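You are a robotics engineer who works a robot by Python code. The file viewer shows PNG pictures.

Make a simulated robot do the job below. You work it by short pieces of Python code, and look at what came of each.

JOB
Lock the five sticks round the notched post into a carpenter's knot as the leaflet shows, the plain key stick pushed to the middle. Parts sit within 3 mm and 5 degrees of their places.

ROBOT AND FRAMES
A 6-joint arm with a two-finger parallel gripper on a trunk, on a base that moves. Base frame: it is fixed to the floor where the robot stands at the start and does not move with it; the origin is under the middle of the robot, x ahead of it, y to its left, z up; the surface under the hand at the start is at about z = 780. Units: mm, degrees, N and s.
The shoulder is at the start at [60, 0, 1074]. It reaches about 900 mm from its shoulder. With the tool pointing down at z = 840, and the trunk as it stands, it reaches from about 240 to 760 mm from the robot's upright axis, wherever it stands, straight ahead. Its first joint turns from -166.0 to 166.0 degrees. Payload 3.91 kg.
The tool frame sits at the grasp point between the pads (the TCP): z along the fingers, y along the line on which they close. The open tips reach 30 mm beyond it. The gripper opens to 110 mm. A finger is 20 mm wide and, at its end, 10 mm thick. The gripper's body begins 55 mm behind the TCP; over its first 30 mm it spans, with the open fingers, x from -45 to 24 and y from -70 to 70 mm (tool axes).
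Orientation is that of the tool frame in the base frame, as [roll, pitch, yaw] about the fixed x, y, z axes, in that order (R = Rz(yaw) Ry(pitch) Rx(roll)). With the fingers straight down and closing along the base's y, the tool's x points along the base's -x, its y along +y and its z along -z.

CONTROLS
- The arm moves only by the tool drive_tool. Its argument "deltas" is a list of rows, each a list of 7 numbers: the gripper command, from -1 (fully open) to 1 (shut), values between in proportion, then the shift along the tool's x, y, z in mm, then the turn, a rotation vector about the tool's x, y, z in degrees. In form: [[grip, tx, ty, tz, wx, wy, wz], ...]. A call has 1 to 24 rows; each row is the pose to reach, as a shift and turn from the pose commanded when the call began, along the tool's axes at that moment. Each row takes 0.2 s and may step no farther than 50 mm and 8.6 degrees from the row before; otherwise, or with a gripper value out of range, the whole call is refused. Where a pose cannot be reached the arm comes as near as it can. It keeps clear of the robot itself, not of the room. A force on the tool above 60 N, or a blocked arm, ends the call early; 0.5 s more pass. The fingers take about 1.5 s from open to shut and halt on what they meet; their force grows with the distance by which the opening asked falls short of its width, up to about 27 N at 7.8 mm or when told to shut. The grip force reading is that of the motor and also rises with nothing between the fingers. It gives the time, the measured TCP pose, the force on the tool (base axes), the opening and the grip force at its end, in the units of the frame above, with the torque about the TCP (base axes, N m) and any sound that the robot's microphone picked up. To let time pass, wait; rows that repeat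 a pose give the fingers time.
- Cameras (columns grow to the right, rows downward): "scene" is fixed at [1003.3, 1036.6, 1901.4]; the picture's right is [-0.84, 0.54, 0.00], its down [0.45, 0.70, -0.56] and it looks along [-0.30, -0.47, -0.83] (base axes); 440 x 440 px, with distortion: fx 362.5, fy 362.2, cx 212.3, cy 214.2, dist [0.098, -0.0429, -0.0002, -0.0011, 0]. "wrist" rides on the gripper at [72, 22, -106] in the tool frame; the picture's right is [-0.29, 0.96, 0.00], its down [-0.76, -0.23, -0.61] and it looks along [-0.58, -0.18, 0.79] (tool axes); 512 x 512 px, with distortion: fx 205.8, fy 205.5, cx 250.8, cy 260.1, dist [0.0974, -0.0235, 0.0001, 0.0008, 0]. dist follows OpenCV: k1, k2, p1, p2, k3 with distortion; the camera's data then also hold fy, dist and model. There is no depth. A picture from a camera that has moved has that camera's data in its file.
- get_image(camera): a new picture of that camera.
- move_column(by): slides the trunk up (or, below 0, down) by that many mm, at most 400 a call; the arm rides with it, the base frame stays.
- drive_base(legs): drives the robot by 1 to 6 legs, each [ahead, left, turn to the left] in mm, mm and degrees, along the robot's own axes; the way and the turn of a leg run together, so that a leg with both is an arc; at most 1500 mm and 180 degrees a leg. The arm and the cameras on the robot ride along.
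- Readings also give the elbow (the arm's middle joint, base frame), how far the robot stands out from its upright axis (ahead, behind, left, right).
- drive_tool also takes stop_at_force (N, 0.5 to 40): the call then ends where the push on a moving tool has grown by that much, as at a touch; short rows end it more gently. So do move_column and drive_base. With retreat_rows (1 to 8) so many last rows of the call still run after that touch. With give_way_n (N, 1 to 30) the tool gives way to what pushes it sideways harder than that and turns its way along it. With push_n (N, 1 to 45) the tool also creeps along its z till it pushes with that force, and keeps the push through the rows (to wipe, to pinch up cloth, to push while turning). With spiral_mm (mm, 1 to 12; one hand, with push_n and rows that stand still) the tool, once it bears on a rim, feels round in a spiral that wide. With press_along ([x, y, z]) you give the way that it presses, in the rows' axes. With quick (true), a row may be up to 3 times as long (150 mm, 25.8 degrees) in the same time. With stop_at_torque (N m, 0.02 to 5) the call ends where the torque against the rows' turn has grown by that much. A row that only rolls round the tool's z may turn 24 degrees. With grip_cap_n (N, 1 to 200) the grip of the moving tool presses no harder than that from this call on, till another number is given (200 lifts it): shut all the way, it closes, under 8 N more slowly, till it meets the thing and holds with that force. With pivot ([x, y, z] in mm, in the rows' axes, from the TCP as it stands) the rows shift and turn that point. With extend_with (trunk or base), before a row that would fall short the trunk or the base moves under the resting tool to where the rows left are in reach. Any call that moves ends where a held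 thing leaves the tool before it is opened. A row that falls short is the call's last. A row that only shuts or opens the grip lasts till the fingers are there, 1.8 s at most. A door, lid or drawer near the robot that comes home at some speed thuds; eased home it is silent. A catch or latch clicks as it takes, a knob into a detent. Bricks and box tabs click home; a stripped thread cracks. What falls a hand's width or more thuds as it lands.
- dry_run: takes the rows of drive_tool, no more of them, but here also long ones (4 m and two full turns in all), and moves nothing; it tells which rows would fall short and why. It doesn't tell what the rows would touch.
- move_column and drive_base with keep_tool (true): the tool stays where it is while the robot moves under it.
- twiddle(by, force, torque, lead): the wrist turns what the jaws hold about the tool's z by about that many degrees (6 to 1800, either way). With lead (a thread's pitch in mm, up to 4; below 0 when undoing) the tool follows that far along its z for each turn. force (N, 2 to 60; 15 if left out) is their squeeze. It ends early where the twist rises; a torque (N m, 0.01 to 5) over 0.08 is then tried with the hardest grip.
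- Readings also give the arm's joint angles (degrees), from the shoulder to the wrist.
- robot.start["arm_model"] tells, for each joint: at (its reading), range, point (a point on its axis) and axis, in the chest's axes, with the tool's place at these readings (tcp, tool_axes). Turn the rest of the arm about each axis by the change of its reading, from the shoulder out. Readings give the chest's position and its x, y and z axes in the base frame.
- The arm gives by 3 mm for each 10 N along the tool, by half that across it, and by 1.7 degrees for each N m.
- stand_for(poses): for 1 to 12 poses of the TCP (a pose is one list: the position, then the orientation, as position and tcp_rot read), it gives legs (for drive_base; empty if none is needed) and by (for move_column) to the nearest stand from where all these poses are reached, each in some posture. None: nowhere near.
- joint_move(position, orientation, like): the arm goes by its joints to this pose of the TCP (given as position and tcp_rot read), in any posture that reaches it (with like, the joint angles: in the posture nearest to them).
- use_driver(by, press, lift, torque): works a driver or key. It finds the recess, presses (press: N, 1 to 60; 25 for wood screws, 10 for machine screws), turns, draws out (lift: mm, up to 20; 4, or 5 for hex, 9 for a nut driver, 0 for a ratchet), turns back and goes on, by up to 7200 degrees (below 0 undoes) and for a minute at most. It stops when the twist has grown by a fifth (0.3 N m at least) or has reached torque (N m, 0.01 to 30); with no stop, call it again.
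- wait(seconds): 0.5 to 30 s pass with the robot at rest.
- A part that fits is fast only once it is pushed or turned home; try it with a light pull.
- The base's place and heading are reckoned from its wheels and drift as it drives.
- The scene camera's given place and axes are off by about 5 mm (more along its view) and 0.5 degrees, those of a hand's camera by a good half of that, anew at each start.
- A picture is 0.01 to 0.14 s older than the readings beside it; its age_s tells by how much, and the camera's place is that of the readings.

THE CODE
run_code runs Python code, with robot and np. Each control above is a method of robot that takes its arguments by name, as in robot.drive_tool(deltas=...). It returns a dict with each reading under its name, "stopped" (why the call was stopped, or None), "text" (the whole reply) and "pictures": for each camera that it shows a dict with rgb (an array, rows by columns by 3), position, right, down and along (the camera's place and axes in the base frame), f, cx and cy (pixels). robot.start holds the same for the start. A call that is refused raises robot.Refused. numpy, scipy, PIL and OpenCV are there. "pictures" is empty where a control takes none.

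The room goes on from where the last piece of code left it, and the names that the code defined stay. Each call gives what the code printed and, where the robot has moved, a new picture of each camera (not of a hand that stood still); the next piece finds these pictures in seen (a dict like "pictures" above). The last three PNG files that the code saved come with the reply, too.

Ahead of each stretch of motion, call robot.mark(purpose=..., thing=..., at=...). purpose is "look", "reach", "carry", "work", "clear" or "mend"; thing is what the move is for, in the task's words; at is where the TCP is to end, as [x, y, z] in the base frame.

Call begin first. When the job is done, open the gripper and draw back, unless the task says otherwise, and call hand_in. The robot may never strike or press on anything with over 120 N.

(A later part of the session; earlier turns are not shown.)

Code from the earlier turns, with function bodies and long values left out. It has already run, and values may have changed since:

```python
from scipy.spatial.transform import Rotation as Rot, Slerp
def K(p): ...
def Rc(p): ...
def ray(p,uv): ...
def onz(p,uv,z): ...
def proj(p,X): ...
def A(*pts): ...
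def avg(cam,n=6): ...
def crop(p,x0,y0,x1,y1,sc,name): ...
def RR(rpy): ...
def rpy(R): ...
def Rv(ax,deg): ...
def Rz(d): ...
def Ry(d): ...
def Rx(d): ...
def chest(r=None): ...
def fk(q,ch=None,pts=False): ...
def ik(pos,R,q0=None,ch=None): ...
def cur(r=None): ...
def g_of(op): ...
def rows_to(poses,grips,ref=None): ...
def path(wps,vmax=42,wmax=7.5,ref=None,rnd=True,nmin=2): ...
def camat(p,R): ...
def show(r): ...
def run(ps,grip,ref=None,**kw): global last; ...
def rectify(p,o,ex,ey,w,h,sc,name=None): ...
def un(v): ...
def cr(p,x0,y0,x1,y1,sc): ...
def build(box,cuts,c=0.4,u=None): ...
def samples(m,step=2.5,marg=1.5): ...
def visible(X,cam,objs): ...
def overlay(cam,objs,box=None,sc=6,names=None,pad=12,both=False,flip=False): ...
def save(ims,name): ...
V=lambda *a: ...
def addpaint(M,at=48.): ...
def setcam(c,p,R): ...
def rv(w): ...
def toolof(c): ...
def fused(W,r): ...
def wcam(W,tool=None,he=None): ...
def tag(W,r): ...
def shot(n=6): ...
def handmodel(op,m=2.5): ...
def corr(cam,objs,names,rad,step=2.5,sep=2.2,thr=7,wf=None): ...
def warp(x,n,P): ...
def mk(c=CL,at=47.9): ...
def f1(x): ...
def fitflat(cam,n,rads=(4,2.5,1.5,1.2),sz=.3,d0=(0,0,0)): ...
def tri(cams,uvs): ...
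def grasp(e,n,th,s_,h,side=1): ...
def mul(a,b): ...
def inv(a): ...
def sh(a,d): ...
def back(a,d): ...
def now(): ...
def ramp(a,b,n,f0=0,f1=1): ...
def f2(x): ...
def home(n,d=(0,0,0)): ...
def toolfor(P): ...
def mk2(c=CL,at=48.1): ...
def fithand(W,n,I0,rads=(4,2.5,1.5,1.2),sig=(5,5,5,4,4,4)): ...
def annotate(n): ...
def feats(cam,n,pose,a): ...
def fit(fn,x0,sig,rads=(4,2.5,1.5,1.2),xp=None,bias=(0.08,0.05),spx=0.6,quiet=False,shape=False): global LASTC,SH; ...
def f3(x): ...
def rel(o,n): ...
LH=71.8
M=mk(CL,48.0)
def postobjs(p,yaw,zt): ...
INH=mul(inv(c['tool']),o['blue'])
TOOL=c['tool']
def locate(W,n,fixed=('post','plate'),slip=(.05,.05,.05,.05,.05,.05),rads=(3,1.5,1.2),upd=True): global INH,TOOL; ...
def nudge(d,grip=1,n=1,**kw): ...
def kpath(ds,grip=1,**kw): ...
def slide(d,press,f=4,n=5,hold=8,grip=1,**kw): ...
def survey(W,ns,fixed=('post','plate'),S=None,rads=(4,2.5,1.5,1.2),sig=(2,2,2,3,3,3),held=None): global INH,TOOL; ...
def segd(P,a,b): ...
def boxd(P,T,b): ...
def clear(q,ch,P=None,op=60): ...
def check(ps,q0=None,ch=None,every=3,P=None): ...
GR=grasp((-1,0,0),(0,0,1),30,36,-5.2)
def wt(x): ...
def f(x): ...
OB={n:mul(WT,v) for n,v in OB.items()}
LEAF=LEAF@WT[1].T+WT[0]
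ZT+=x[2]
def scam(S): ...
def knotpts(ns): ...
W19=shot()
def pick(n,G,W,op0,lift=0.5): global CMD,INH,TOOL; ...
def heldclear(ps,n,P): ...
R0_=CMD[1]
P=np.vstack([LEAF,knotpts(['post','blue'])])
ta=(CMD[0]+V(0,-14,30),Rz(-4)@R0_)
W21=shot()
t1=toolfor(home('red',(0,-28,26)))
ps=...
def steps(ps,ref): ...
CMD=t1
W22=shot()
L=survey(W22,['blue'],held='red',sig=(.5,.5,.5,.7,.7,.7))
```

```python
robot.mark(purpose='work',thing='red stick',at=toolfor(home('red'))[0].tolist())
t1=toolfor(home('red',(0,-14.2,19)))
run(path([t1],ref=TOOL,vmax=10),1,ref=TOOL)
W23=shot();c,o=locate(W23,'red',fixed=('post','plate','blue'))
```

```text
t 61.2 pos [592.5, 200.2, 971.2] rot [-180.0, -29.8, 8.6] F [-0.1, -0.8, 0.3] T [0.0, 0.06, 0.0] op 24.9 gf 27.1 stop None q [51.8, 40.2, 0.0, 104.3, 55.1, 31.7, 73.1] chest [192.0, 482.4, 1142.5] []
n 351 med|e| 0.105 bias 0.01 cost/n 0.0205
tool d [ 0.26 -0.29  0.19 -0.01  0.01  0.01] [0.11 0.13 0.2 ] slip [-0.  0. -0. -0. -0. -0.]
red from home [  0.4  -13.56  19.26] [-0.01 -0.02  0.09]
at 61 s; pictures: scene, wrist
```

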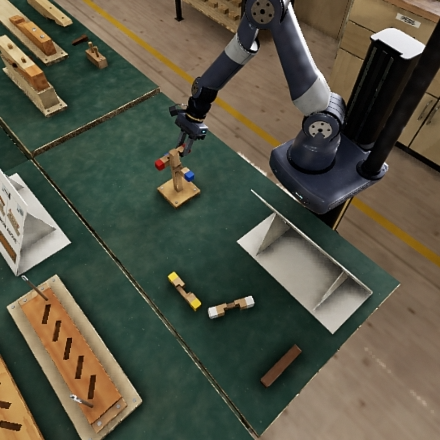

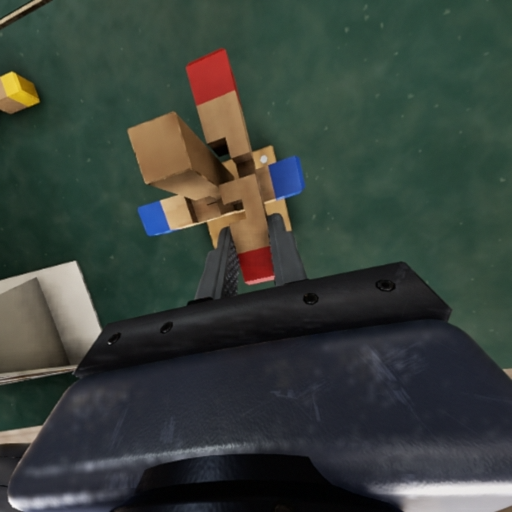

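```python
r=slide((-.4,0,0),(0,1,0),f=4,n=2,hold=9)
W24=shot();c,o=locate(W24,'red',fixed=('post','plate','blue'),slip=(.2,.2,.2,.2,.4,.3))
```

```text
t 63.8 pos [592.1, 207.2, 969.2] rot [-180.0, -29.8, 8.5] F [0.1, 0.0, -0.5] T [-0.01, 0.01, 0.0] op 24.9 gf 27.3 stop None q [51.2, 39.8, 0.0, 105.5, 56.3, 31.0, 72.3] chest [192.0, 482.4, 1142.5] []
n 328 med|e| 0.106 bias 0.00 cost/n 0.0224
tool d [ 0.16 -0.25  0.51 -0.   -0.05  0.01] [0.1  0.13 0.19] slip [ 0.   -0.    0.   -0.   -0.01 -0.03]
red from home [ 0.19 -6.32 18.3 ] [ 0.01 -0.09 -0.  ]
at 64 s; pictures: scene, wrist
```

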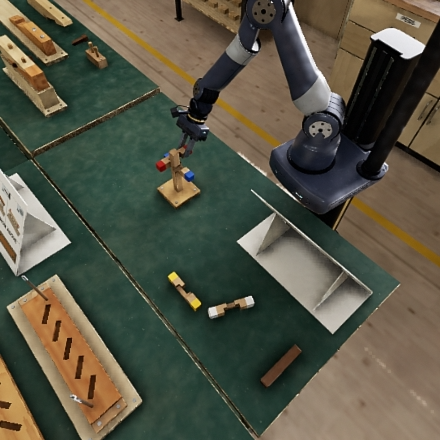

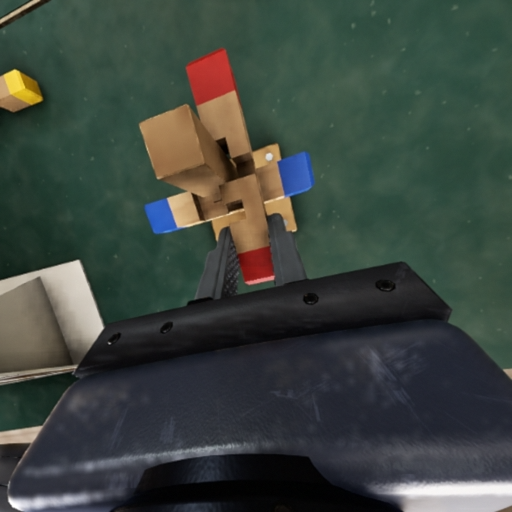

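```python
def goto_rel(n,d,nrow=2,**kw):
    cur_=rel(OB,n)[0];return kpath([(V(*d)-cur_)*(i+1)/nrow for i in range(nrow)],**kw)
goto_rel('red',(0,-.5,15.3),3)
W25=shot();L=survey(W25,['blue'],held='red',sig=(.5,.5,.5,.7,.7,.7))
save(overlay(L[0][0],OB,box=np.array([140,130,320,250]),names=['blue','post','red'],sc=6,both=True),'a.png')
```

```text
t 64.8 pos [590.4, 212.4, 966.9] rot [-180.0, -29.8, 8.6] F [0.3, -0.3, 0.8] T [0.01, 0.05, -0.02] op 24.9 gf 27.8 stop None q [50.8, 39.8, 0.0, 106.5, 57.7, 30.2, 70.9] chest [192.0, 482.4, 1142.5] []
n 324 med|e| 0.103 bias 0.01 cost/n 0.0237
tool d [ 0.83 -0.14  0.55  0.01 -0.02 -0.01]
blue from home [-0.69 -0.64  0.09] [-0.37 -3.87  0.43] sd [0.19 0.15 0.33 0.41 0.64 0.15]
held red [-0.03 -0.4  15.93] [-0.03 -0.01  0.04] slip [ 0.    0.01  0.    0.   -0.   -0.  ]
at 65 s; pictures: scene, wrist, a.png
```

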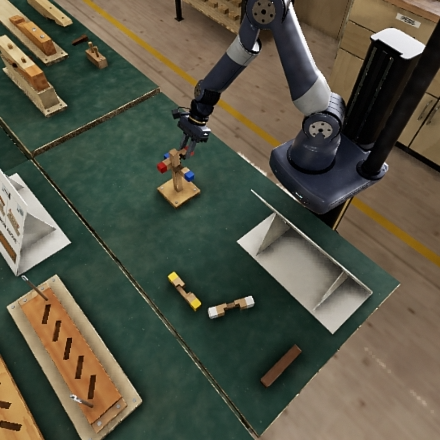

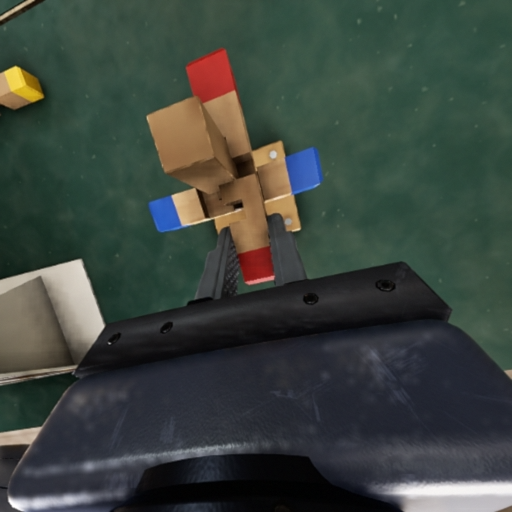

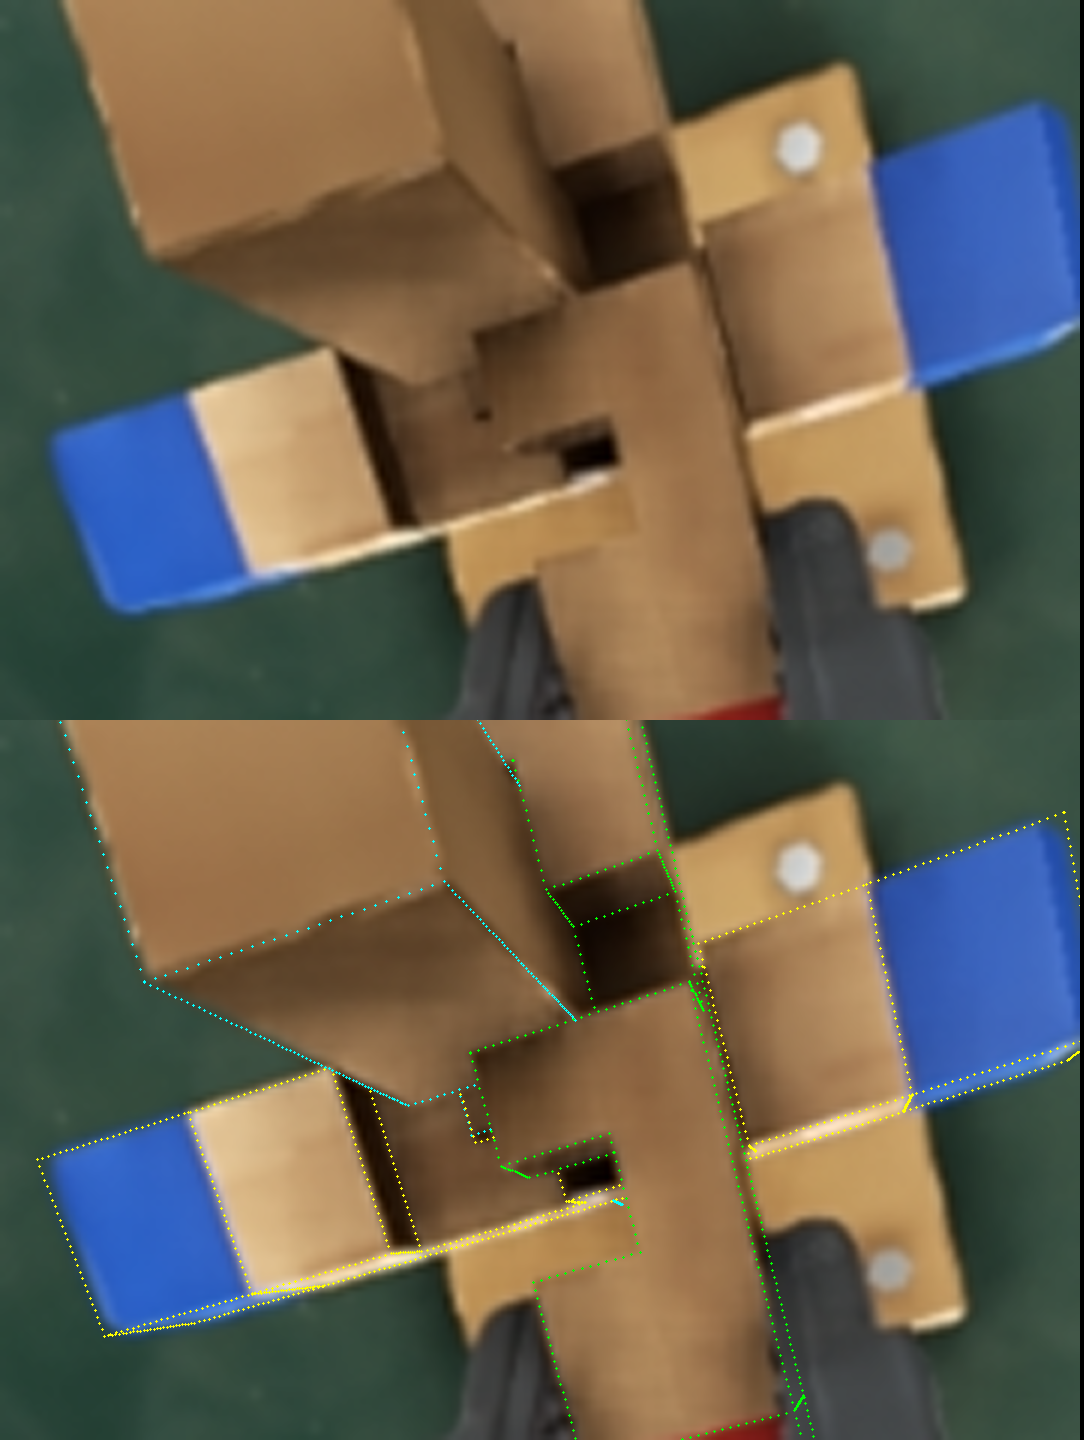

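```python
r=slide((0,-.1,-1.5),(0,0,-1),f=3,n=1,hold=11)
W26=shot();L=survey(W26,['blue'],held='red',sig=(.5,.5,.5,1,1,.7))
```

```text
t 67.6 pos [590.0, 212.1, 955.2] rot [-180.0, -29.8, 8.6] F [0.9, -0.5, 0.0] T [0.0, 0.01, 0.03] op 24.9 gf 27.1 stop None q [50.9, 41.7, 0.0, 106.5, 60.6, 29.3, 67.6] chest [192.0, 482.4, 1142.5] []
n 344 med|e| 0.105 bias 0.01 cost/n 0.0270
tool d [ 0.9   0.4  -0.13  0.01 -0.01  0.  ]
blue from home [-0.64 -0.65 -0.04] [-0.32 -4.02  0.34] sd [0.17 0.14 0.3  0.38 0.58 0.14]
held red [-0.13 -0.59  3.25] [-0.   -0.03  0.05] slip [ 0.   -0.01 -0.    0.    0.   -0.01]
at 68 s; pictures: scene, wrist
```

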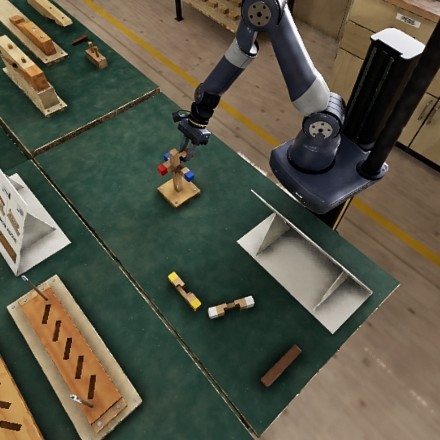

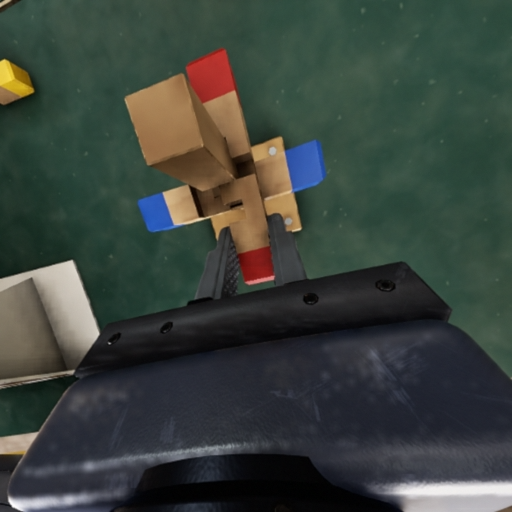

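```python
goto_rel('red',(-.13,-.4,-.2),3)
W27=shot();L=survey(W27,['blue'],held='red',sig=(.5,.5,.5,1,2,.7))
```

```text
t 68.5 pos [591.4, 213.3, 953.9] rot [-180.0, -29.8, 8.6] F [0.1, 0.1, -0.6] T [0.02, 0.01, -0.01] op 24.9 gf 26.7 stop None q [50.8, 42.3, 0.0, 106.5, 61.6, 29.0, 66.5] chest [192.0, 482.4, 1142.5] []
n 383 med|e| 0.118 bias 0.01 cost/n 0.0315
tool d [ 0.26 -0.33 -0.54  0.   -0.02 -0.01]
blue from home [-0.3  -0.64 -0.02] [-0.38 -2.18  0.34] sd [0.15 0.14 0.29 0.35 0.34 0.13]
held red [-0.08 -0.19 -0.38] [ 0.   -0.01  0.05] slip [-0.01  0.01  0.    0.    0.   -0.  ]
at 69 s; pictures: scene, wrist
```

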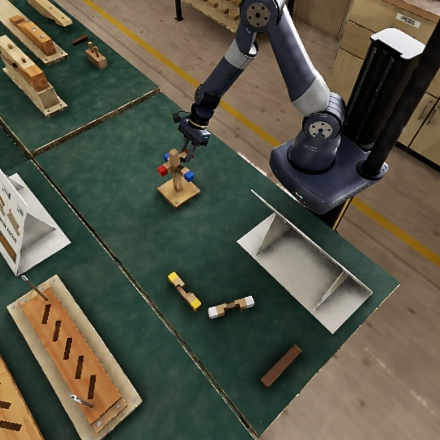

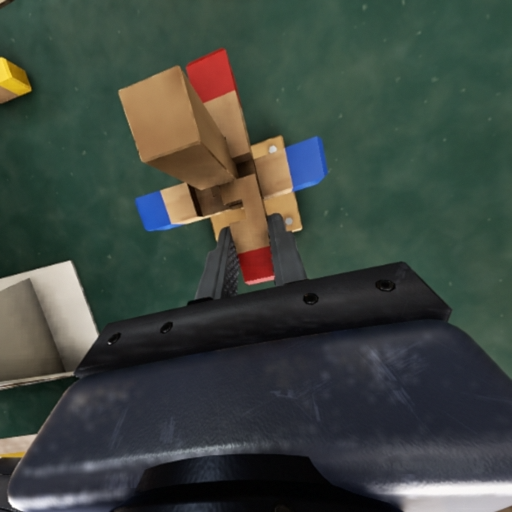

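```python
t0_=TOOL;t1=back(t0_,45);t2=sh(t1,OB['post'][1]@V(-5,45,25))
robot.mark(purpose='clear',thing='red stick',at=t2[0].tolist())
ps=path([t1,t2],ref=t0_,vmax=22)
run([t0_]+ps,g_of(48),ref=TOOL);CMD=t2
W28=shot();L=survey(W28,['blue','red'],S=avg('scene'),sig=(1,1,1,2,2,2))
save([overlay(L[0][0],OB,names=['blue','red'],sc=6,both=True)],'a.png')
def standing(e,n,xy,az):
    "part upright on its end: local e up, local n toward azimuth az"
    e=V(*e);n=V(*n);a=Rz(az)@V(1,0,0);u=V(0,0,1)
    return V(xy[0],xy[1],ZT+LH),np.array([u,a,np.cross(u,a)]).T@np.array([e,n,np.cross(e,n)])
P=np.vstack([LEAF,knotpts(['post','blue','red','white'])])
for sg_ in(-1,1):
    e=(0,sg_,0);G1=grasp(e,(0,0,-1),35,36,-5,-1);G2=grasp(e,(0,0,1),45,36,-3.5);print('end',sg_)
    for nm,T in [('pick',mul(OB['yellow'],G1)),('put',mul(home('yellow'),G2))]+[(('stand',az,k),mul(standing(e,(0,0,1),(760,480),az),G)) for az in(98,-82,188,8) for k,G in((1,G1),(2,G2))]:
        best=min([ik(*T,[0,60,0,60,0,60,q6]) for q6 in(-120,0,120)],key=lambda t:round(t[1]));print(nm,end=' ');check([T],best[0],P=P)
```

```text
t 70.9 pos [556.5, 252.2, 1015.9] rot [179.9, -29.8, 8.5] F [-0.2, 0.0, 0.5] T [0.02, -0.02, -0.01] op 47.8 gf 0.0 stop None q [50.9, 27.4, 0.0, 115.6, 53.2, 32.1, 76.1] chest [191.7, 482.7, 1142.5] []
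n 1018 med|e| 0.114 bias 0.01 cost/n 0.0194
tool d [ 0.47  0.22  0.6   0.03 -0.04  0.01]
blue from home [-0.02 -0.35  0.05] [-0.11 -1.25  0.34] sd [0.21 0.15 0.45 0.51 0.39 0.17]
red from home [-0.18 -0.04 -0.61] [ 0.21 -1.12  0.05] sd [0.27 0.19 0.59 0.79 0.41 0.15]
end -1
pick 0 [845. 551. 812.] [   5.   85.    0.   42.   37.   67. -122.] err 0.0 clear up 96
put 0 [647. 176. 960.] [  48.   70.    0.   48. -156. -100. -150.] err 0.0 clear fing 2
('stand', 98, 1) 0 [763. 461. 905.] [  20.   74.    0.   59. -133.  -83. -139.] err 0.0 clear fore 62
('stand', 98, 2) 0 [758. 498. 909.] [-18.  64.   0.  75. -51.  63. 134.] err 0.0 clear fore 105
('stand', -82, 1) 0 [757. 499. 905.] [-20.  69.   0.  72. -58.  71. -40.] err 0.0 clear fore 90
('stand', -82, 2) 0 [762. 462. 909.] [  18.   69.    0.   64.   41.   75. -136.] err 0.0 clear cam 55
('stand', 188, 1) 0 [779. 483. 905.] [ -2.  86.   0.  26.  -6. 115.  -7.] err 31.0 clear up 78
('stand', 188, 2) 0 [742. 478. 909.] [   5.   54.    0.  109.  161.   28. -172.] err 0.2 clear fore 36
('stand', 8, 1) 0 [741. 477. 905.] [  6.  58.   0. 111. 164.  45.   4.] err 1.3 clear fore 27
('stand', 8, 2) 0 [778. 482. 909.] [ -1.  87.   0.  23.  -5. 115. 172.] err 4.9 clear up 78
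end 1
pick 0 [831. 657. 812.] [-27.  88.   0.  33. -34.  74. 124.] err 0.0 clear fing 30
put 0 [630. 289. 960.] [  8.  45.   0. 108. -79.  44. -38.] err 0.0 clear fing 3
('stand', 98, 1) 0 [763. 461. 905.] [  20.   74.    0.   59. -133.  -83. -139.] err 0.0 clear fore 62
('stand', 98, 2) 0 [758. 498. 909.] [-18.  64.   0.  75. -51.  63. 134.] err 0.0 clear fore 105
('stand', -82, 1) 0 [757. 499. 905.] [-20.  69.   0.  72. -58.  71. -40.] err 0.0 clear fore 90
('stand', -82, 2) 0 [762. 462. 909.] [  18.   69.    0.   64.   41.   75. -136.] err 0.0 clear cam 55
('stand', 188, 1) 0 [779. 483. 905.] [ -2.  86.   0.  26.  -6. 115.  -7.] err 31.0 clear up 78
('stand', 188, 2) 0 [742. 478. 909.] [   5.   54.    0.  109.  161.   28. -172.] err 0.2 clear fore 36
('stand', 8, 1) 0 [741. 477. 905.] [  6.  58.   0. 111. 164.  45.   4.] err 1.3 clear fore 27
('stand', 8, 2) 0 [778. 482. 909.] [ -1.  87.   0.  23.  -5. 115. 172.] err 4.9 clear up 78
at 71 s; pictures: scene, wrist
```

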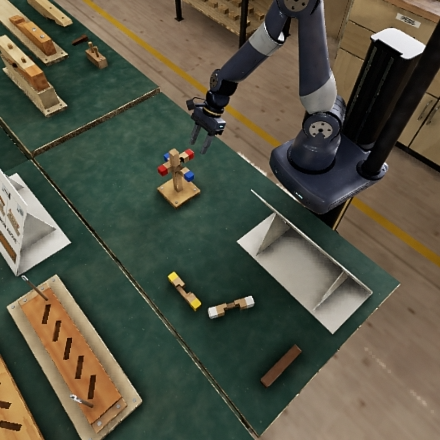

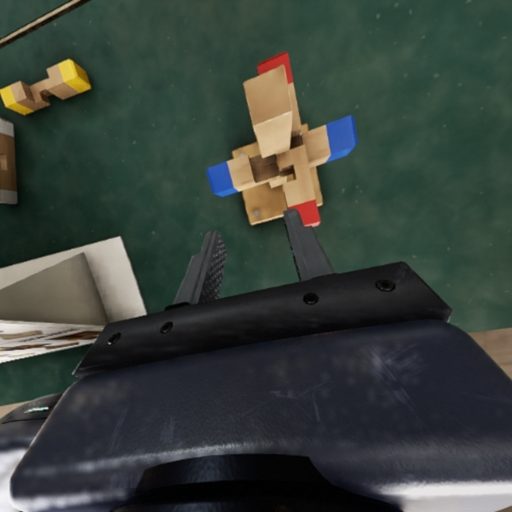

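```python
OB['yellow']=fitflat(L[0][0],'yellow',(2.5,1.5,1.2))
GY1=grasp((0,1,0),(0,0,-1),35,36,-5.2,-1);GY2=grasp((0,1,0),(0,0,1),45,32,-3.3)
tg=mul(OB['yellow'],GY1);pre=sh(back(tg,20),(0,0,22))
def mix(a,b,t): return Slerp([0,1],Rot.from_matrix([a,b]))(t).as_matrix()
ps=path([(V(630,365,1025),mix(TOOL[1],pre[1],.2)),(V(770,500,985),mix(TOOL[1],pre[1],.6)),pre],ref=TOOL,vmax=40)
P=np.vstack([LEAF,knotpts(['post','blue','red','white'])]);check(ps,every=2,P=P);print(len(ps),steps(ps,TOOL))
```

```text
n 268 med|e| 0.092 bias 0.07 cost/n 0.0172
yellow [837.72 602.98 792.64] [ 180.      0.   -171.98] d [-0.25 -0.86 -0.08  0.04] [0.24 0.36 0.29 0.13]
0 [ 564.  264. 1017.] [ 48.  27.   0. 116.  51.  31.  79.] err 0.0 clear fing 45
2 [ 601.  321. 1021.] [ 33.  25.   0. 115.  36.  25.  97.] err 0.0 clear fing 35
4 [ 645.  379. 1020.] [ 18.  27.   0. 110.  11.  26. 124.] err 0.0 clear fing 79
6 [ 693.  426. 1007.] [  6.  34.   0. 101.  -8.  32. 138.] err 0.0 clear body 91
8 [740. 472. 993.] [ -3.  42.   0.  88. -17.  42. 141.] err 0.0 clear body 104
10 [777. 522. 967.] [-11.  52.   0.  76. -23.  52. 139.] err 0.0 clear body 134
12 [798. 579. 922.] [-18.  63.   0.  64. -28.  60. 136.] err 0.0 clear fing 146
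14 [818. 636. 876.] [-25.  76.   0.  48. -32.  70. 129.] err 0.0 clear fing 79
16 [829. 667. 850.] [-28.  84.   0.  36. -34.  77. 123.] err 0.0 clear fing 43
17 (np.float64(38.68893590370123), np.float64(7.254175481944047))
at 71 s; pictures: none, as the robot has not moved
```

```python
robot.mark(purpose='reach',thing='yellow stick',at=tg[0].tolist())
run(ps,g_of(48),ref=TOOL);CMD=pre
W29=shot();print(pre[0],W29['tool'][0])
Y0=OB['yellow'];Yn=fitflat(wcam(W29),'yellow',sz=.7)
save(overlay(wcam(W29),dict(OB,yellow=Yn),box=np.array([100,60,460,310]),names=['yellow','white'],sc=4.5),'a.png')
```

```text
t 74.8 pos [828.6, 668.7, 850.4] rot [179.8, 35.1, 98.0] F [0.5, -0.5, -0.1] T [0.01, 0.04, 0.03] op 47.8 gf 0.1 stop None q [-27.8, 83.6, 0.0, 36.3, -33.8, 76.2, 123.4] chest [193.8, 484.2, 1143.8] []
[828.69 667.02 850.4 ] [829.29 668.71 851.82]
n 138 med|e| 0.074 bias 0.07 cost/n 0.0139
yellow [837.82 603.08 792.67] [-180.      0.   -171.89] d [0.1  0.1  0.03 0.08] [0.15 0.55 0.33 0.16]
at 75 s; pictures: scene, wrist, a.png
```

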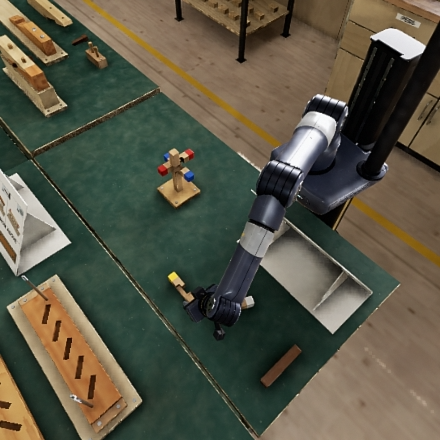

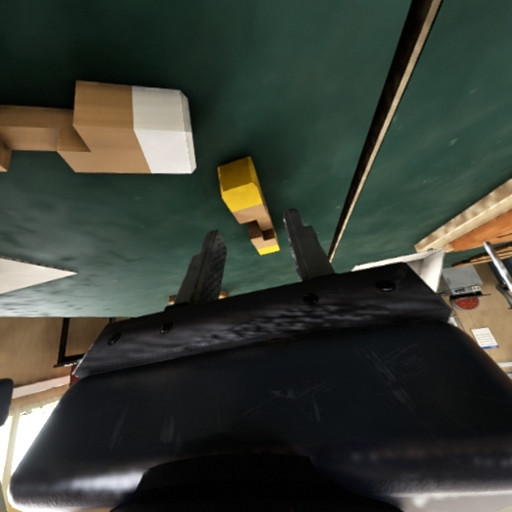

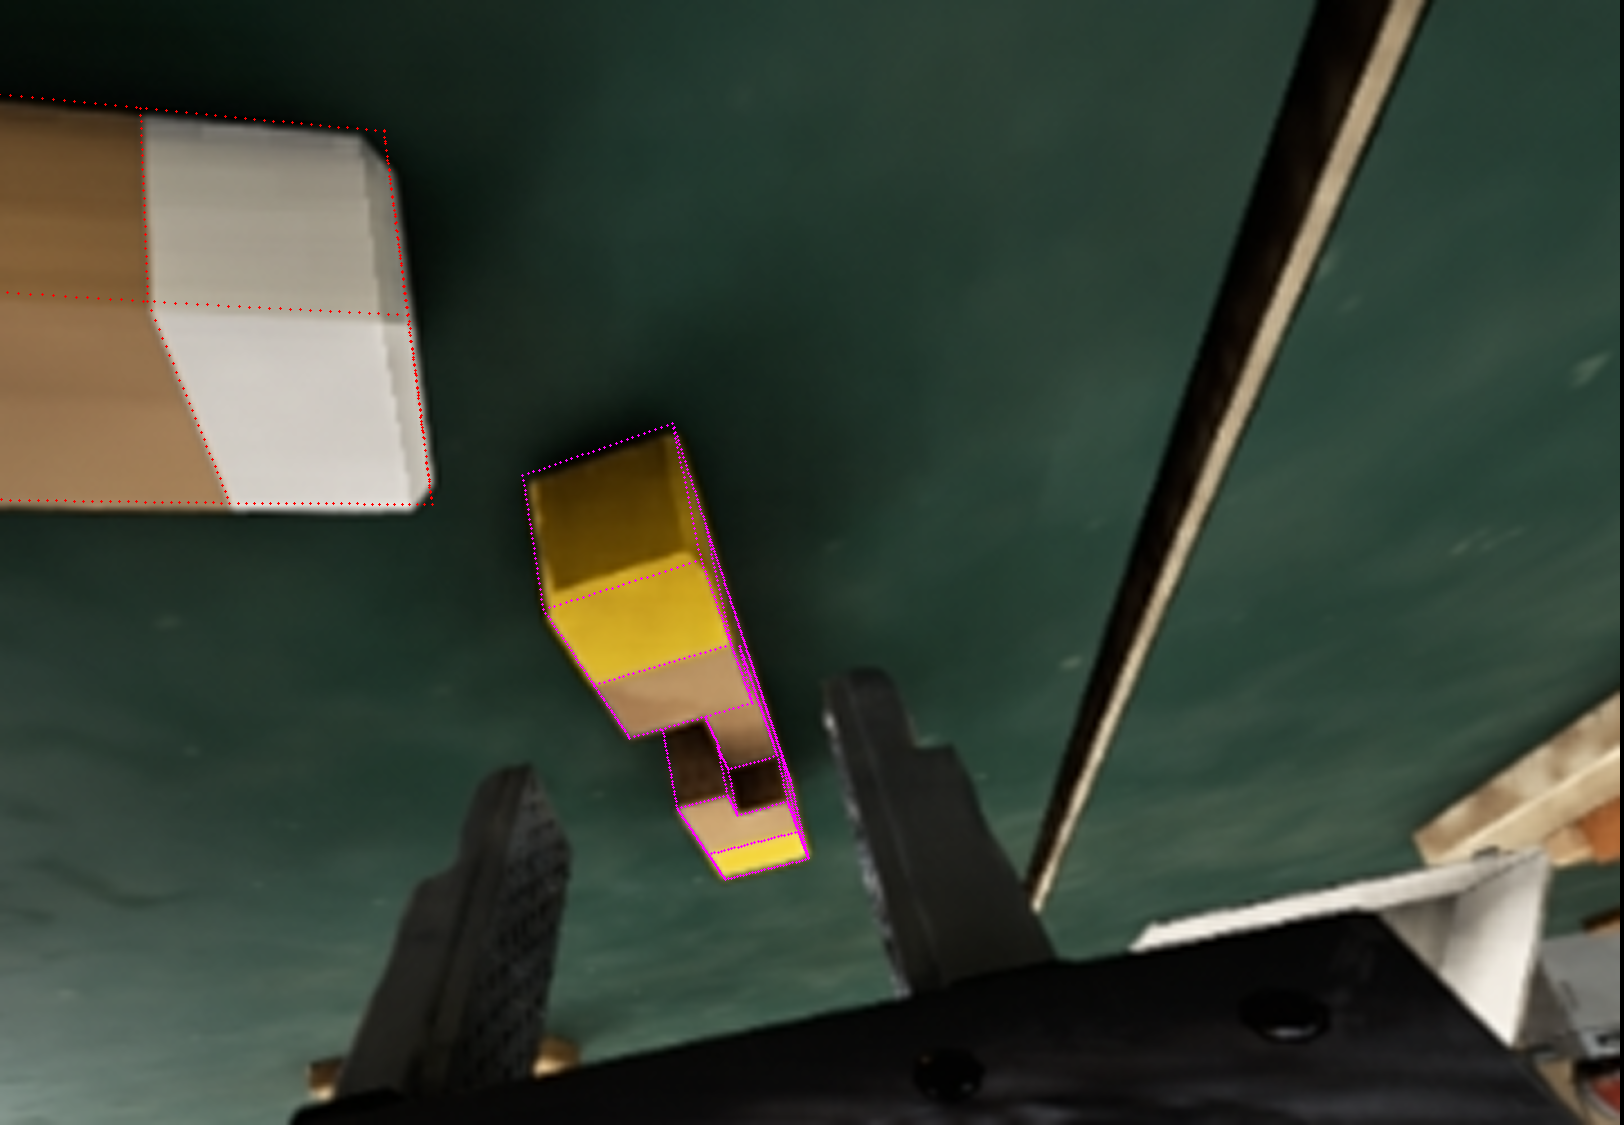

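```python
OB['yellow']=Yn
W30=pick('yellow',GY1,W29,48,lift=0)
YS=standing((0,1,0),(0,0,1),(770,490),98);ts=toolfor(YS);R0_=CMD[1]
ps=path([(CMD[0]+V(-3,-8,35),mix(R0_,ts[1],.04)),(V(795,550,935),mix(R0_,ts[1],.55)),sh(ts,(0,0,25)),sh(ts,(0,0,5))],ref=CMD,vmax=26,wmax=7.5)
check(ps,every=3,P=P);heldclear(ps,'yellow',P);print(len(ps),steps(ps,CMD))
```

```text
t 77.4 pos [830.8, 655.0, 811.0] rot [-179.8, 34.8, 98.1] F [0.0, -0.6, 0.5] T [0.01, 0.01, 0.0] op 25.2 gf 26.9 stop None q [-26.6, 87.9, 0.0, 34.7, -34.1, 73.4, 123.7] chest [193.8, 484.2, 1143.7] []
[830.07 655.72 812.05] [830.38 655.38 811.39]
n 73 med|e| 0.087 bias 0.08 cost/n 0.0215
yellow in hand d [-0.02 -1.06 -1.11  0.24  0.04  0.3 ] sd [0.29 0.8  0.3  0.33 0.65 0.25]
world rot change [-0.01  0.15 -0.37]
n 73 med|e| 0.091 bias 0.08 cost/n 0.0212
yellow in hand d [-0.01 -0.01 -0.01  0.    0.01 -0.  ] sd [0.21 0.64 0.29 0.13 0.15 0.12]
0 [829. 654. 821.] [-26.  86.   0.  37. -34.  73. 124.] err 0.0 clear fing 37
3 [819. 622. 870.] [-20.  72.   0.  54. -22.  60. 114.] err 0.0 clear fing 84
6 [804. 576. 912.] [-8. 62.  0. 65.  3. 53. 89.] err 0.0 clear fing 133
9 [790. 532. 934.] [ 4. 60.  0. 68. 27. 60. 63.] err 0.0 clear body 172
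12 [778. 490. 932.] [15. 67.  0. 63. 43. 76. 47.] err 0.0 clear body 113
15 [772. 472. 911.] [19. 74.  0. 58. 48. 84. 42.] err 0.0 clear fore 75
held clear [29, 33, 46, 65, 85, 105, 127, 149, 165, 176, 184, 190, 194, 195, 195, 195]
over table [8, 19, 26, 26, 27, 28, 31, 34, 34, 30, 26, 23, 23, 20, 14, 5]
16 (np.float64(21.817534305614597), np.float64(7.2397703412502485))
at 77 s; pictures: scene, wrist
```

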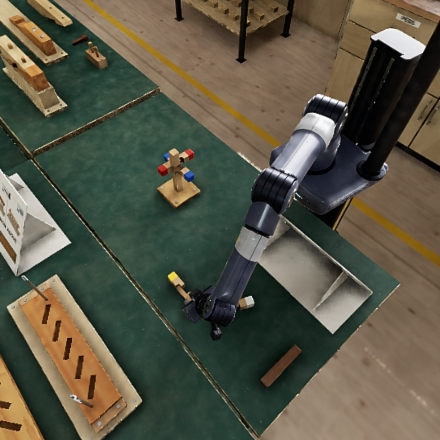

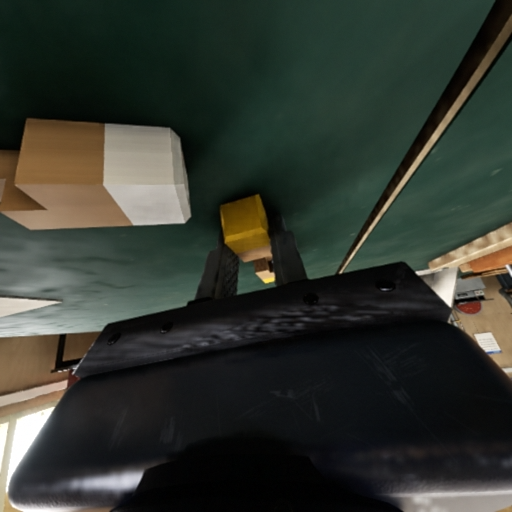

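```python
robot.mark(purpose='carry',thing='yellow stick',at=ts[0].tolist())
run(ps,1,ref=CMD);CMD=ps[-1]
W31=shot();TOOL=W31['tool'];I=fithand(W31,'yellow',INH)
Yp=mul(TOOL,INH);print(Yp[0]-YS[0],np.degrees(Rot.from_matrix(Yp[1]@YS[1].T).as_rotvec()))
```

```text
t 81.0 pos [773.9, 469.3, 911.5] rot [-180.0, -55.4, 98.1] F [0.3, -0.4, -0.5] T [-0.02, -0.03, 0.03] op 25.2 gf 27.2 stop None q [18.9, 73.8, 0.0, 57.9, 47.8, 84.0, 42.1] chest [193.6, 482.7, 1143.6] []
n 74 med|e| 0.073 bias 0.08 cost/n 0.0104
yellow in hand d [-0.13  0.24 -0.12  0.02  0.15 -0.11] sd [0.22 0.8  0.32 0.32 0.69 0.19]
[ 0.84 -1.8   5.76] [ 0.13  0.29 -0.06]
at 81 s; pictures: scene, wrist
```

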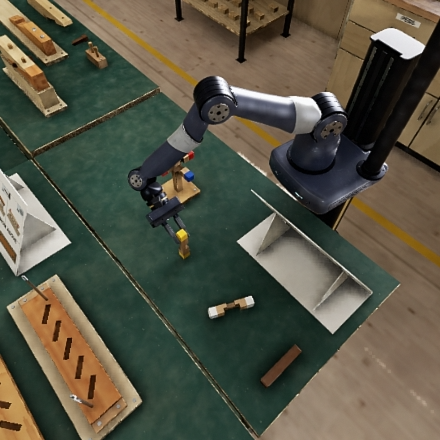

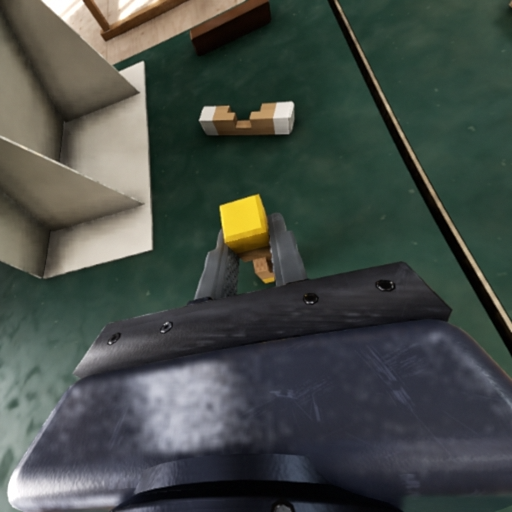

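```python
OB['white']=fitflat(wcam(W31),'white',(2.5,1.5,1.2))
run([sh(TOOL,(0,0,-d)) for d in(2,4,5.2,6.2,7.2,8.2)],1,ref=TOOL,stop_at_force=3)
W32=shot();TOOL=W32['tool'];I=fithand(W32,'yellow',INH)
Yp=mul(TOOL,INH);print(Yp[0]-YS[0],np.degrees(Rot.from_matrix(Yp[1]@YS[1].T).as_rotvec()))
```

```text
n 253 med|e| 0.081 bias 0.06 cost/n 0.0122
white [741.33 728.97 792.77] [90.    0.   74.53] d [ 0.36 -0.11  0.05  0.05] [0.17 0.36 0.28 0.15]
t 82.8 pos [773.8, 471.8, 904.7] rot [-180.0, -55.4, 98.1] F [-0.8, -0.1, -0.8] T [-0.01, 0.0, -0.01] op 25.2 gf 26.9 stop stopped in row 6: the force on the tool changed by as much as was asked; the commanded pose now lies on the row's line, as far along as the tool got q [18.8, 74.5, 0.0, 57.6, 47.9, 83.7, 41.9] chest [193.6, 482.7, 1143.6] []
n 74 med|e| 0.073 bias 0.08 cost/n 0.0099
yellow in hand d [-0.13  0.25 -0.1  -0.    0.15 -0.11] sd [0.23 0.79 0.32 0.33 0.68 0.19]
[ 0.54 -0.58 -0.6 ] [ 0.11  0.3  -0.07]
at 83 s; pictures: scene, wrist
```

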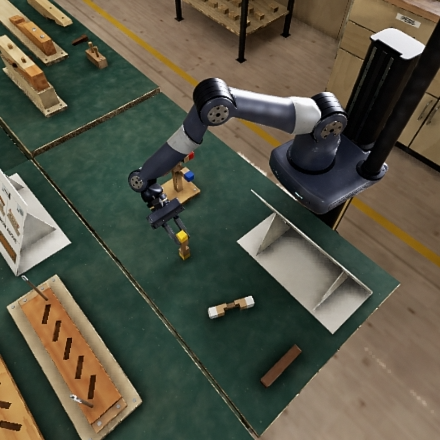

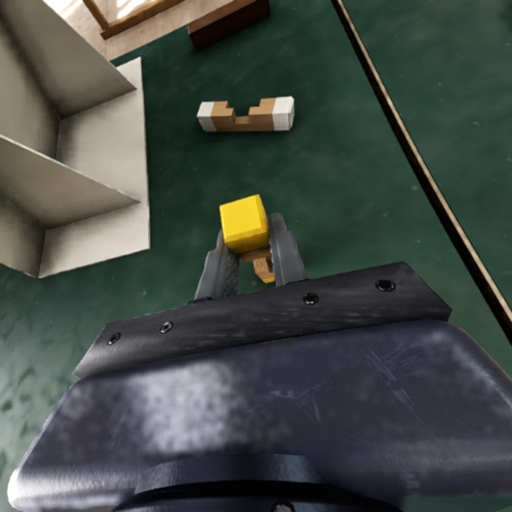

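```python
OB['yellow']=(V(Yp[0][0]-.3,Yp[0][1],Yp[0][2]),YS[1])
GY2=grasp((0,1,0),(0,0,1),42,31,-3.0)
tg=mul(OB['yellow'],GY2);tg=(tg[0]-0.25*tg[1][:,1],tg[1]);TIP=(V(0,0,30),np.eye(3))
robot.mark(purpose='reach',thing='yellow stick',at=tg[0].tolist())
ps=[mul(T,inv(TIP)) for T in path([mul(tg,TIP)],ref=mul(TOOL,TIP),wmax=7.8)];check(ps,every=4,P=P)
run([TOOL]+ps,g_of(58),ref=TOOL);CMD=tg
W33=shot();TOOL=W33['tool'];OB['yellow']=fitflat(wcam(W33),'yellow',sz=2)
d=mul(inv(OB['yellow']),mul(TOOL,inv(GY2)));print('hand off by',d[0],np.degrees(Rot.from_matrix(d[1]).as_rotvec()))
save(overlay(wcam(W33),OB,names=['yellow'],sc=5,both=True,pad=25),'a.png')
```

```text
0 [773. 472. 906.] [18. 73.  0. 59. 47. 81. 43.] err 0.0 clear fore 79
4 [772. 480. 914.] [10. 62.  0. 70. 28. 60. 56.] err 0.0 clear body 119
8 [770. 492. 915.] [-2. 57.  0. 76. -5. 47. 88.] err 0.0 clear body 145
12 [768. 504. 908.] [-14.  61.   0.  75. -41.  56. 124.] err 0.0 clear fore 124
15 [767. 508. 902.] [-19.  67.   0.  71. -53.  66. 135.] err 0.0 clear cam 100
t 87.2 pos [766.6, 509.0, 901.6] rot [179.9, 47.9, 97.9] F [0.0, 0.6, -0.1] T [-0.01, 0.01, -0.04] op 57.9 gf 0.1 stop None q [-19.2, 67.1, 0.0, 71.9, -52.9, 65.8, 135.4] chest [194.3, 484.0, 1142.6] []
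n 110 med|e| 0.089 bias 0.07 cost/n 0.0149
yellow [770.34 488.55 851.64] [  90.      0.   -171.45] d [ 0.09 -0.88  0.51  0.55] [0.15 0.44 0.24 0.83]
hand off by [ 0.26 -1.44  1.38] [-0.11 -0.46 -0.11]
at 87 s; pictures: scene, wrist, a.png
```

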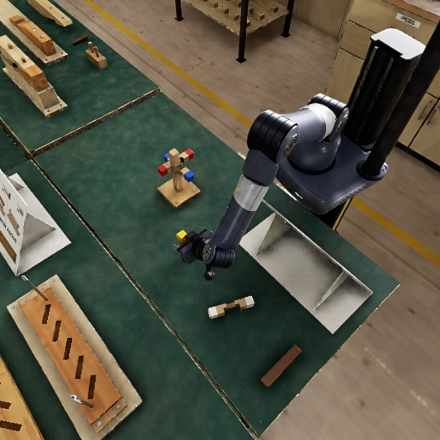

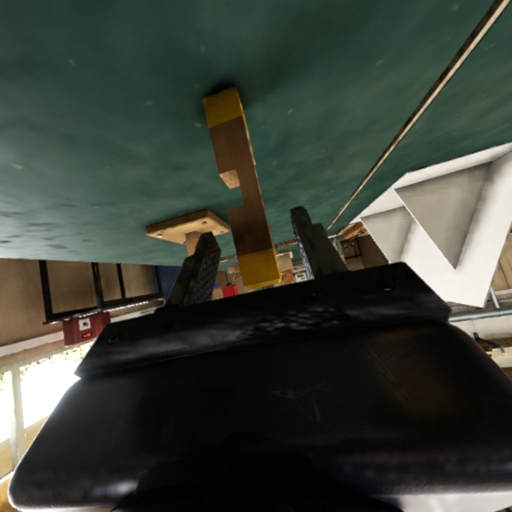

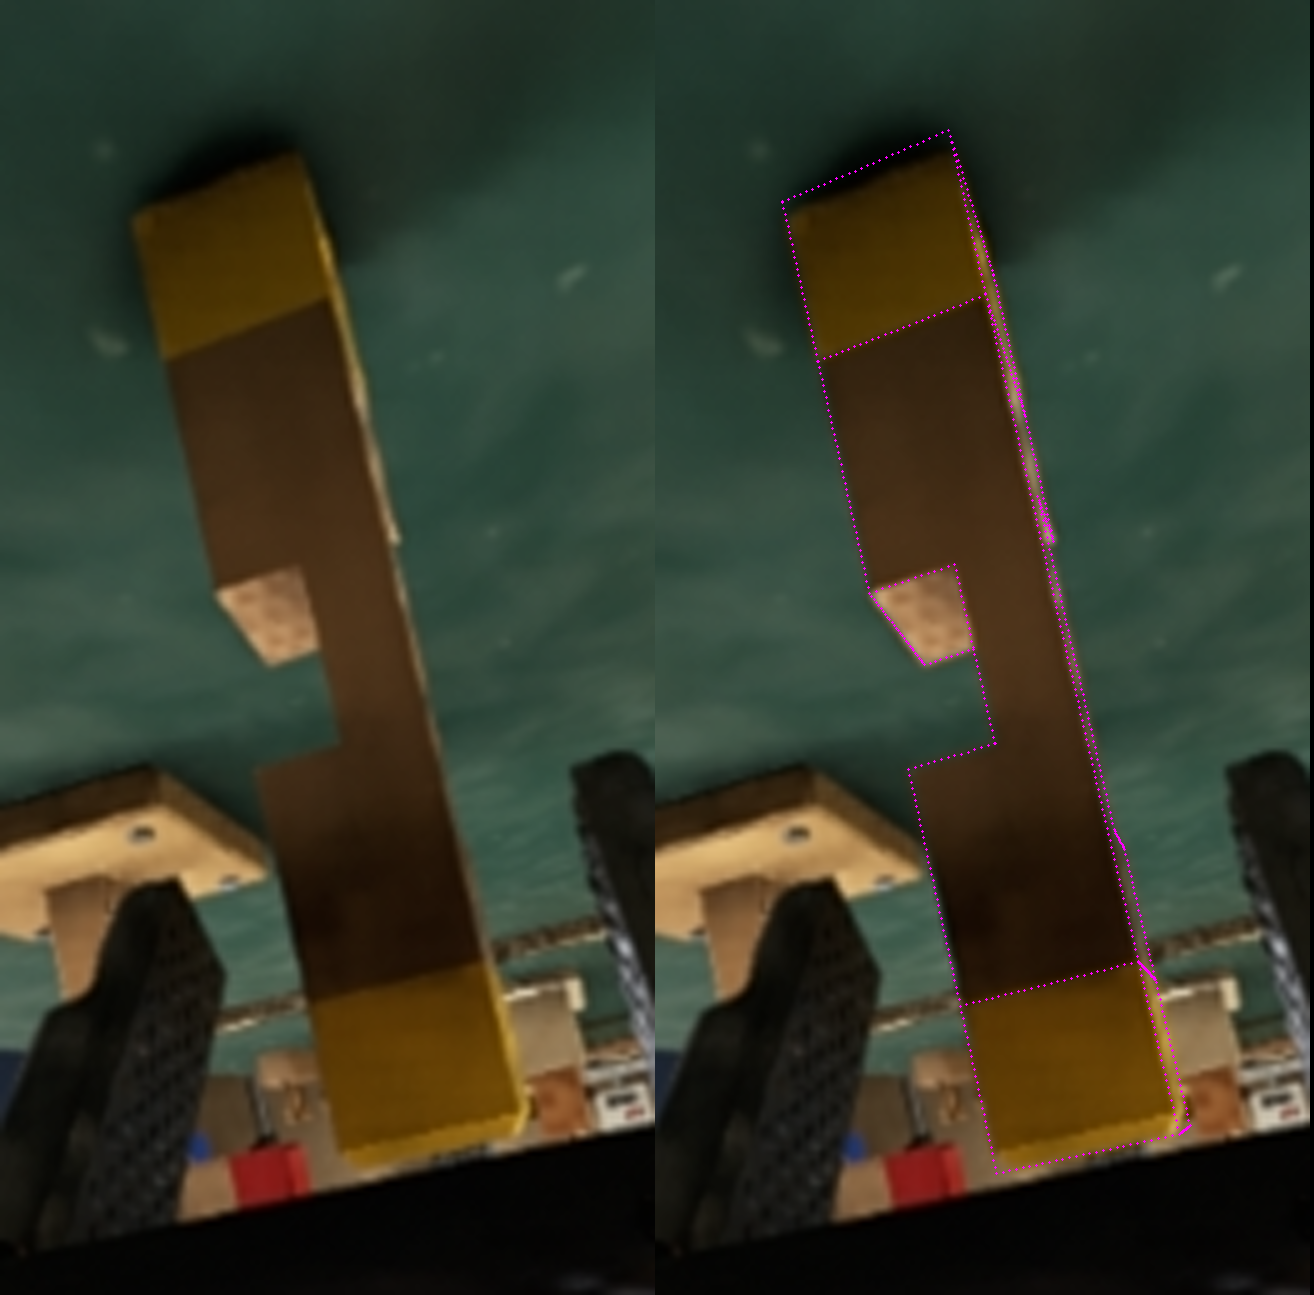

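```python
def regrip(n,G,op0):
    global CMD,INH,TOOL
    tg=mul(OB[n],G);tg=(tg[0]-0.2*tg[1][:,1],TOOL[1])
    run([tg,tg],[g_of(op0-12),1],ref=TOOL);CMD=tg
    Wg=shot();TOOL=Wg['tool']
    I=fithand(Wg,n,inv(G));R=TOOL[1]@I[1];w=np.degrees(Rot.from_matrix(R@OB[n][1].T).as_rotvec());print('world rot change',w)
    return Wg,I
W34,I=regrip('yellow',GY2,58)
INH=fithand(W34,'yellow',(I[0],inv(GY2)[1]),rads=(1.5,1.2),sig=(5,5,5,.3,.2,.3))
t1=toolfor(home('yellow',(-32,0,25)));R0_=CMD[1]
def rollmix(t): return mix(R0_,t1[1]@Rz(180),t)@Rz(-180*t)
ps=path([(CMD[0]+V(-5,-8,35),rollmix(.03)),(V(690,430,985),rollmix(.4)),(V(590,370,1005),rollmix(.85)),sh(t1,(-15,20,10)),t1],ref=CMD,vmax=30,wmax=8.4)
P=np.vstack([LEAF,knotpts(['post','blue','red','white'])]);check(ps,every=3,P=P);heldclear(ps,'yellow',P);print(len(ps),steps(ps,CMD))
```

```text
t 88.0 pos [767.2, 507.9, 901.6] rot [180.0, 48.0, 98.1] F [0.4, 1.1, 0.3] T [0.01, -0.04, 0.01] op 25.2 gf 27.2 stop None q [-18.9, 67.1, 0.0, 71.8, -53.0, 65.8, 135.1] chest [194.3, 484.0, 1142.6] []
n 95 med|e| 0.115 bias 0.07 cost/n 0.0162
yellow in hand d [-0.31  0.95 -0.03 -0.25  0.17  0.08] sd [0.26 0.45 0.84 0.57 0.83 0.22]
world rot change [ 0.22  0.1  -0.26]
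n 95 med|e| 0.110 bias 0.07 cost/n 0.0181
yellow in hand d [-0.02  0.09  0.19 -0.07  0.01  0.09] sd [0.18 0.39 0.65 0.26 0.19 0.16]
0 [766. 505. 913.] [-19.  65.   0.  73. -53.  66. 133.] err 0.0 clear fore 107
3 [745. 483. 949.] [-17.  58.   0.  81. -54.  64. 113.] err 0.0 clear body 109
6 [718. 457. 966.] [-15.  52.   0.  89. -55.  61.  89.] err 0.0 clear cam 89
9 [691. 432. 983.] [-12.  47.   0.  96. -57.  58.  64.] err 0.0 clear cam 38
11 [671. 419. 989.] [-11.  44.   0. 100. -58.  56.  49.] err 0.0 clear cam 11
12 [661. 413. 991.] [-10.  43.   0. 103. -59.  55.  41.] err 0.0 clear cam 22
15 [630. 394. 997.] [ -8.  39.   0. 109. -62.  52.  18.] err 0.0 clear body 32
18 [ 600.  376. 1003.] [ -5.  35.   0. 115. -64.  49.  -6.] err 0.0 clear body 28
21 [ 587.  324. 1000.] [  5.  34.   0. 117. -71.  44. -32.] err 0.0 clear fing 46
23 [594. 285. 991.] [ 12.  36.   0. 115. -76.  40. -44.] err 0.0 clear fing 18
24 [600. 278. 987.] [ 13.  38.   0. 114. -77.  40. -44.] err 0.0 clear fing 10
held clear [198, 197, 183, 166, 148, 128, 107, 86, 67, 50, 39, 27, 16, 16, 21, 27, 34, 40, 41, 34, 26, 26, 23, 17, 13]
over table [11, 26, 40, 46, 54, 63, 72, 82, 93, 104, 114, 123, 131, 140, 149, 157, 165, 173, 180, 185, 187, 186, 183, 179, 175]
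25 (np.float64(22.646004303310928), np.float64(8.3067056678188))
at 88 s; pictures: scene, wrist
```

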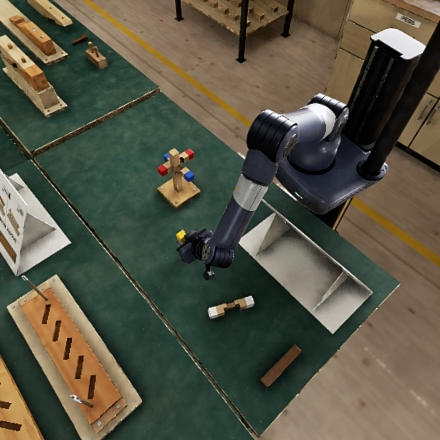

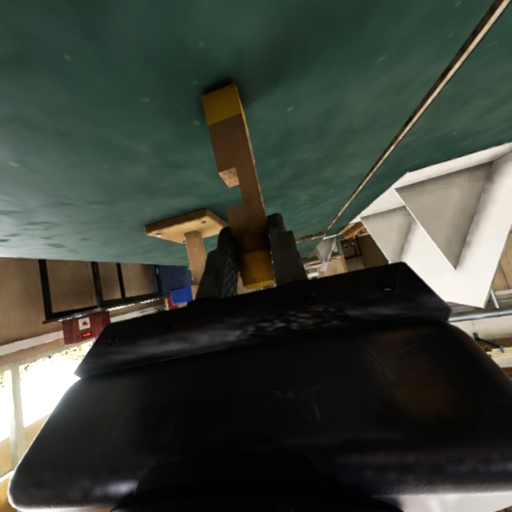

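```python
ps=path([(CMD[0]+V(-3,-6,45),rollmix(.05)),(V(715,440,1035),rollmix(.42)),(V(615,372,1055),rollmix(.82)),(t1[0]+V(-14,28,26),rollmix(.97)),t1],ref=CMD,vmax=38,wmax=8.4)
check(ps,every=2,P=P);heldclear(ps,'yellow',P);print(len(ps),steps(ps,CMD))
```

```text
0 [766. 506. 916.] [-19.  65.   0.  73. -53.  66. 132.] err 0.0 clear fore 109
2 [759. 495. 957.] [-18.  59.   0.  77. -52.  67. 115.] err 0.0 clear body 124
4 [746. 479. 979.] [-16.  54.   0.  81. -52.  65.  98.] err 0.0 clear body 113
6 [ 734.  464. 1001.] [-15.  50.   0.  85. -53.  65.  80.] err 0.0 clear cam 97
8 [ 722.  449. 1023.] [-13.  45.   0.  89. -52.  64.  61.] err 0.0 clear cam 75
10 [ 705.  433. 1037.] [-12.  41.   0.  93. -53.  63.  43.] err 0.0 clear cam 56
12 [ 682.  417. 1042.] [-10.  38.   0.  98. -54.  60.  27.] err 0.0 clear cam 66
14 [ 659.  402. 1046.] [ -8.  34.   0. 103. -55.  58.  11.] err 0.0 clear body 62
16 [ 635.  386. 1051.] [ -6.  31.   0. 107. -56.  56.  -6.] err 0.0 clear body 59
18 [ 613.  365. 1049.] [ -3.  28.   0. 112. -58.  53. -22.] err 0.0 clear body 57
20 [ 595.  326. 1026.] [  4.  30.   0. 116. -66.  46. -36.] err 0.0 clear fing 53
22 [595. 287. 995.] [ 11.  36.   0. 115. -75.  41. -43.] err 0.0 clear fing 19
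23 [600. 278. 987.] [ 13.  38.   0. 114. -77.  40. -44.] err 0.0 clear fing 10
held clear [198, 198, 184, 166, 146, 126, 107, 90, 75, 63, 55, 50, 48, 49, 49, 41, 37, 36, 33, 27, 27, 26, 22, 13]
over table [13, 35, 54, 67, 80, 94, 109, 124, 141, 156, 167, 177, 186, 195, 204, 212, 220, 227, 228, 222, 212, 197, 183, 175]
24 (np.float64(27.304188899819863), np.float64(8.335994584003787))
at 88 s; pictures: none, as the robot has not moved
```

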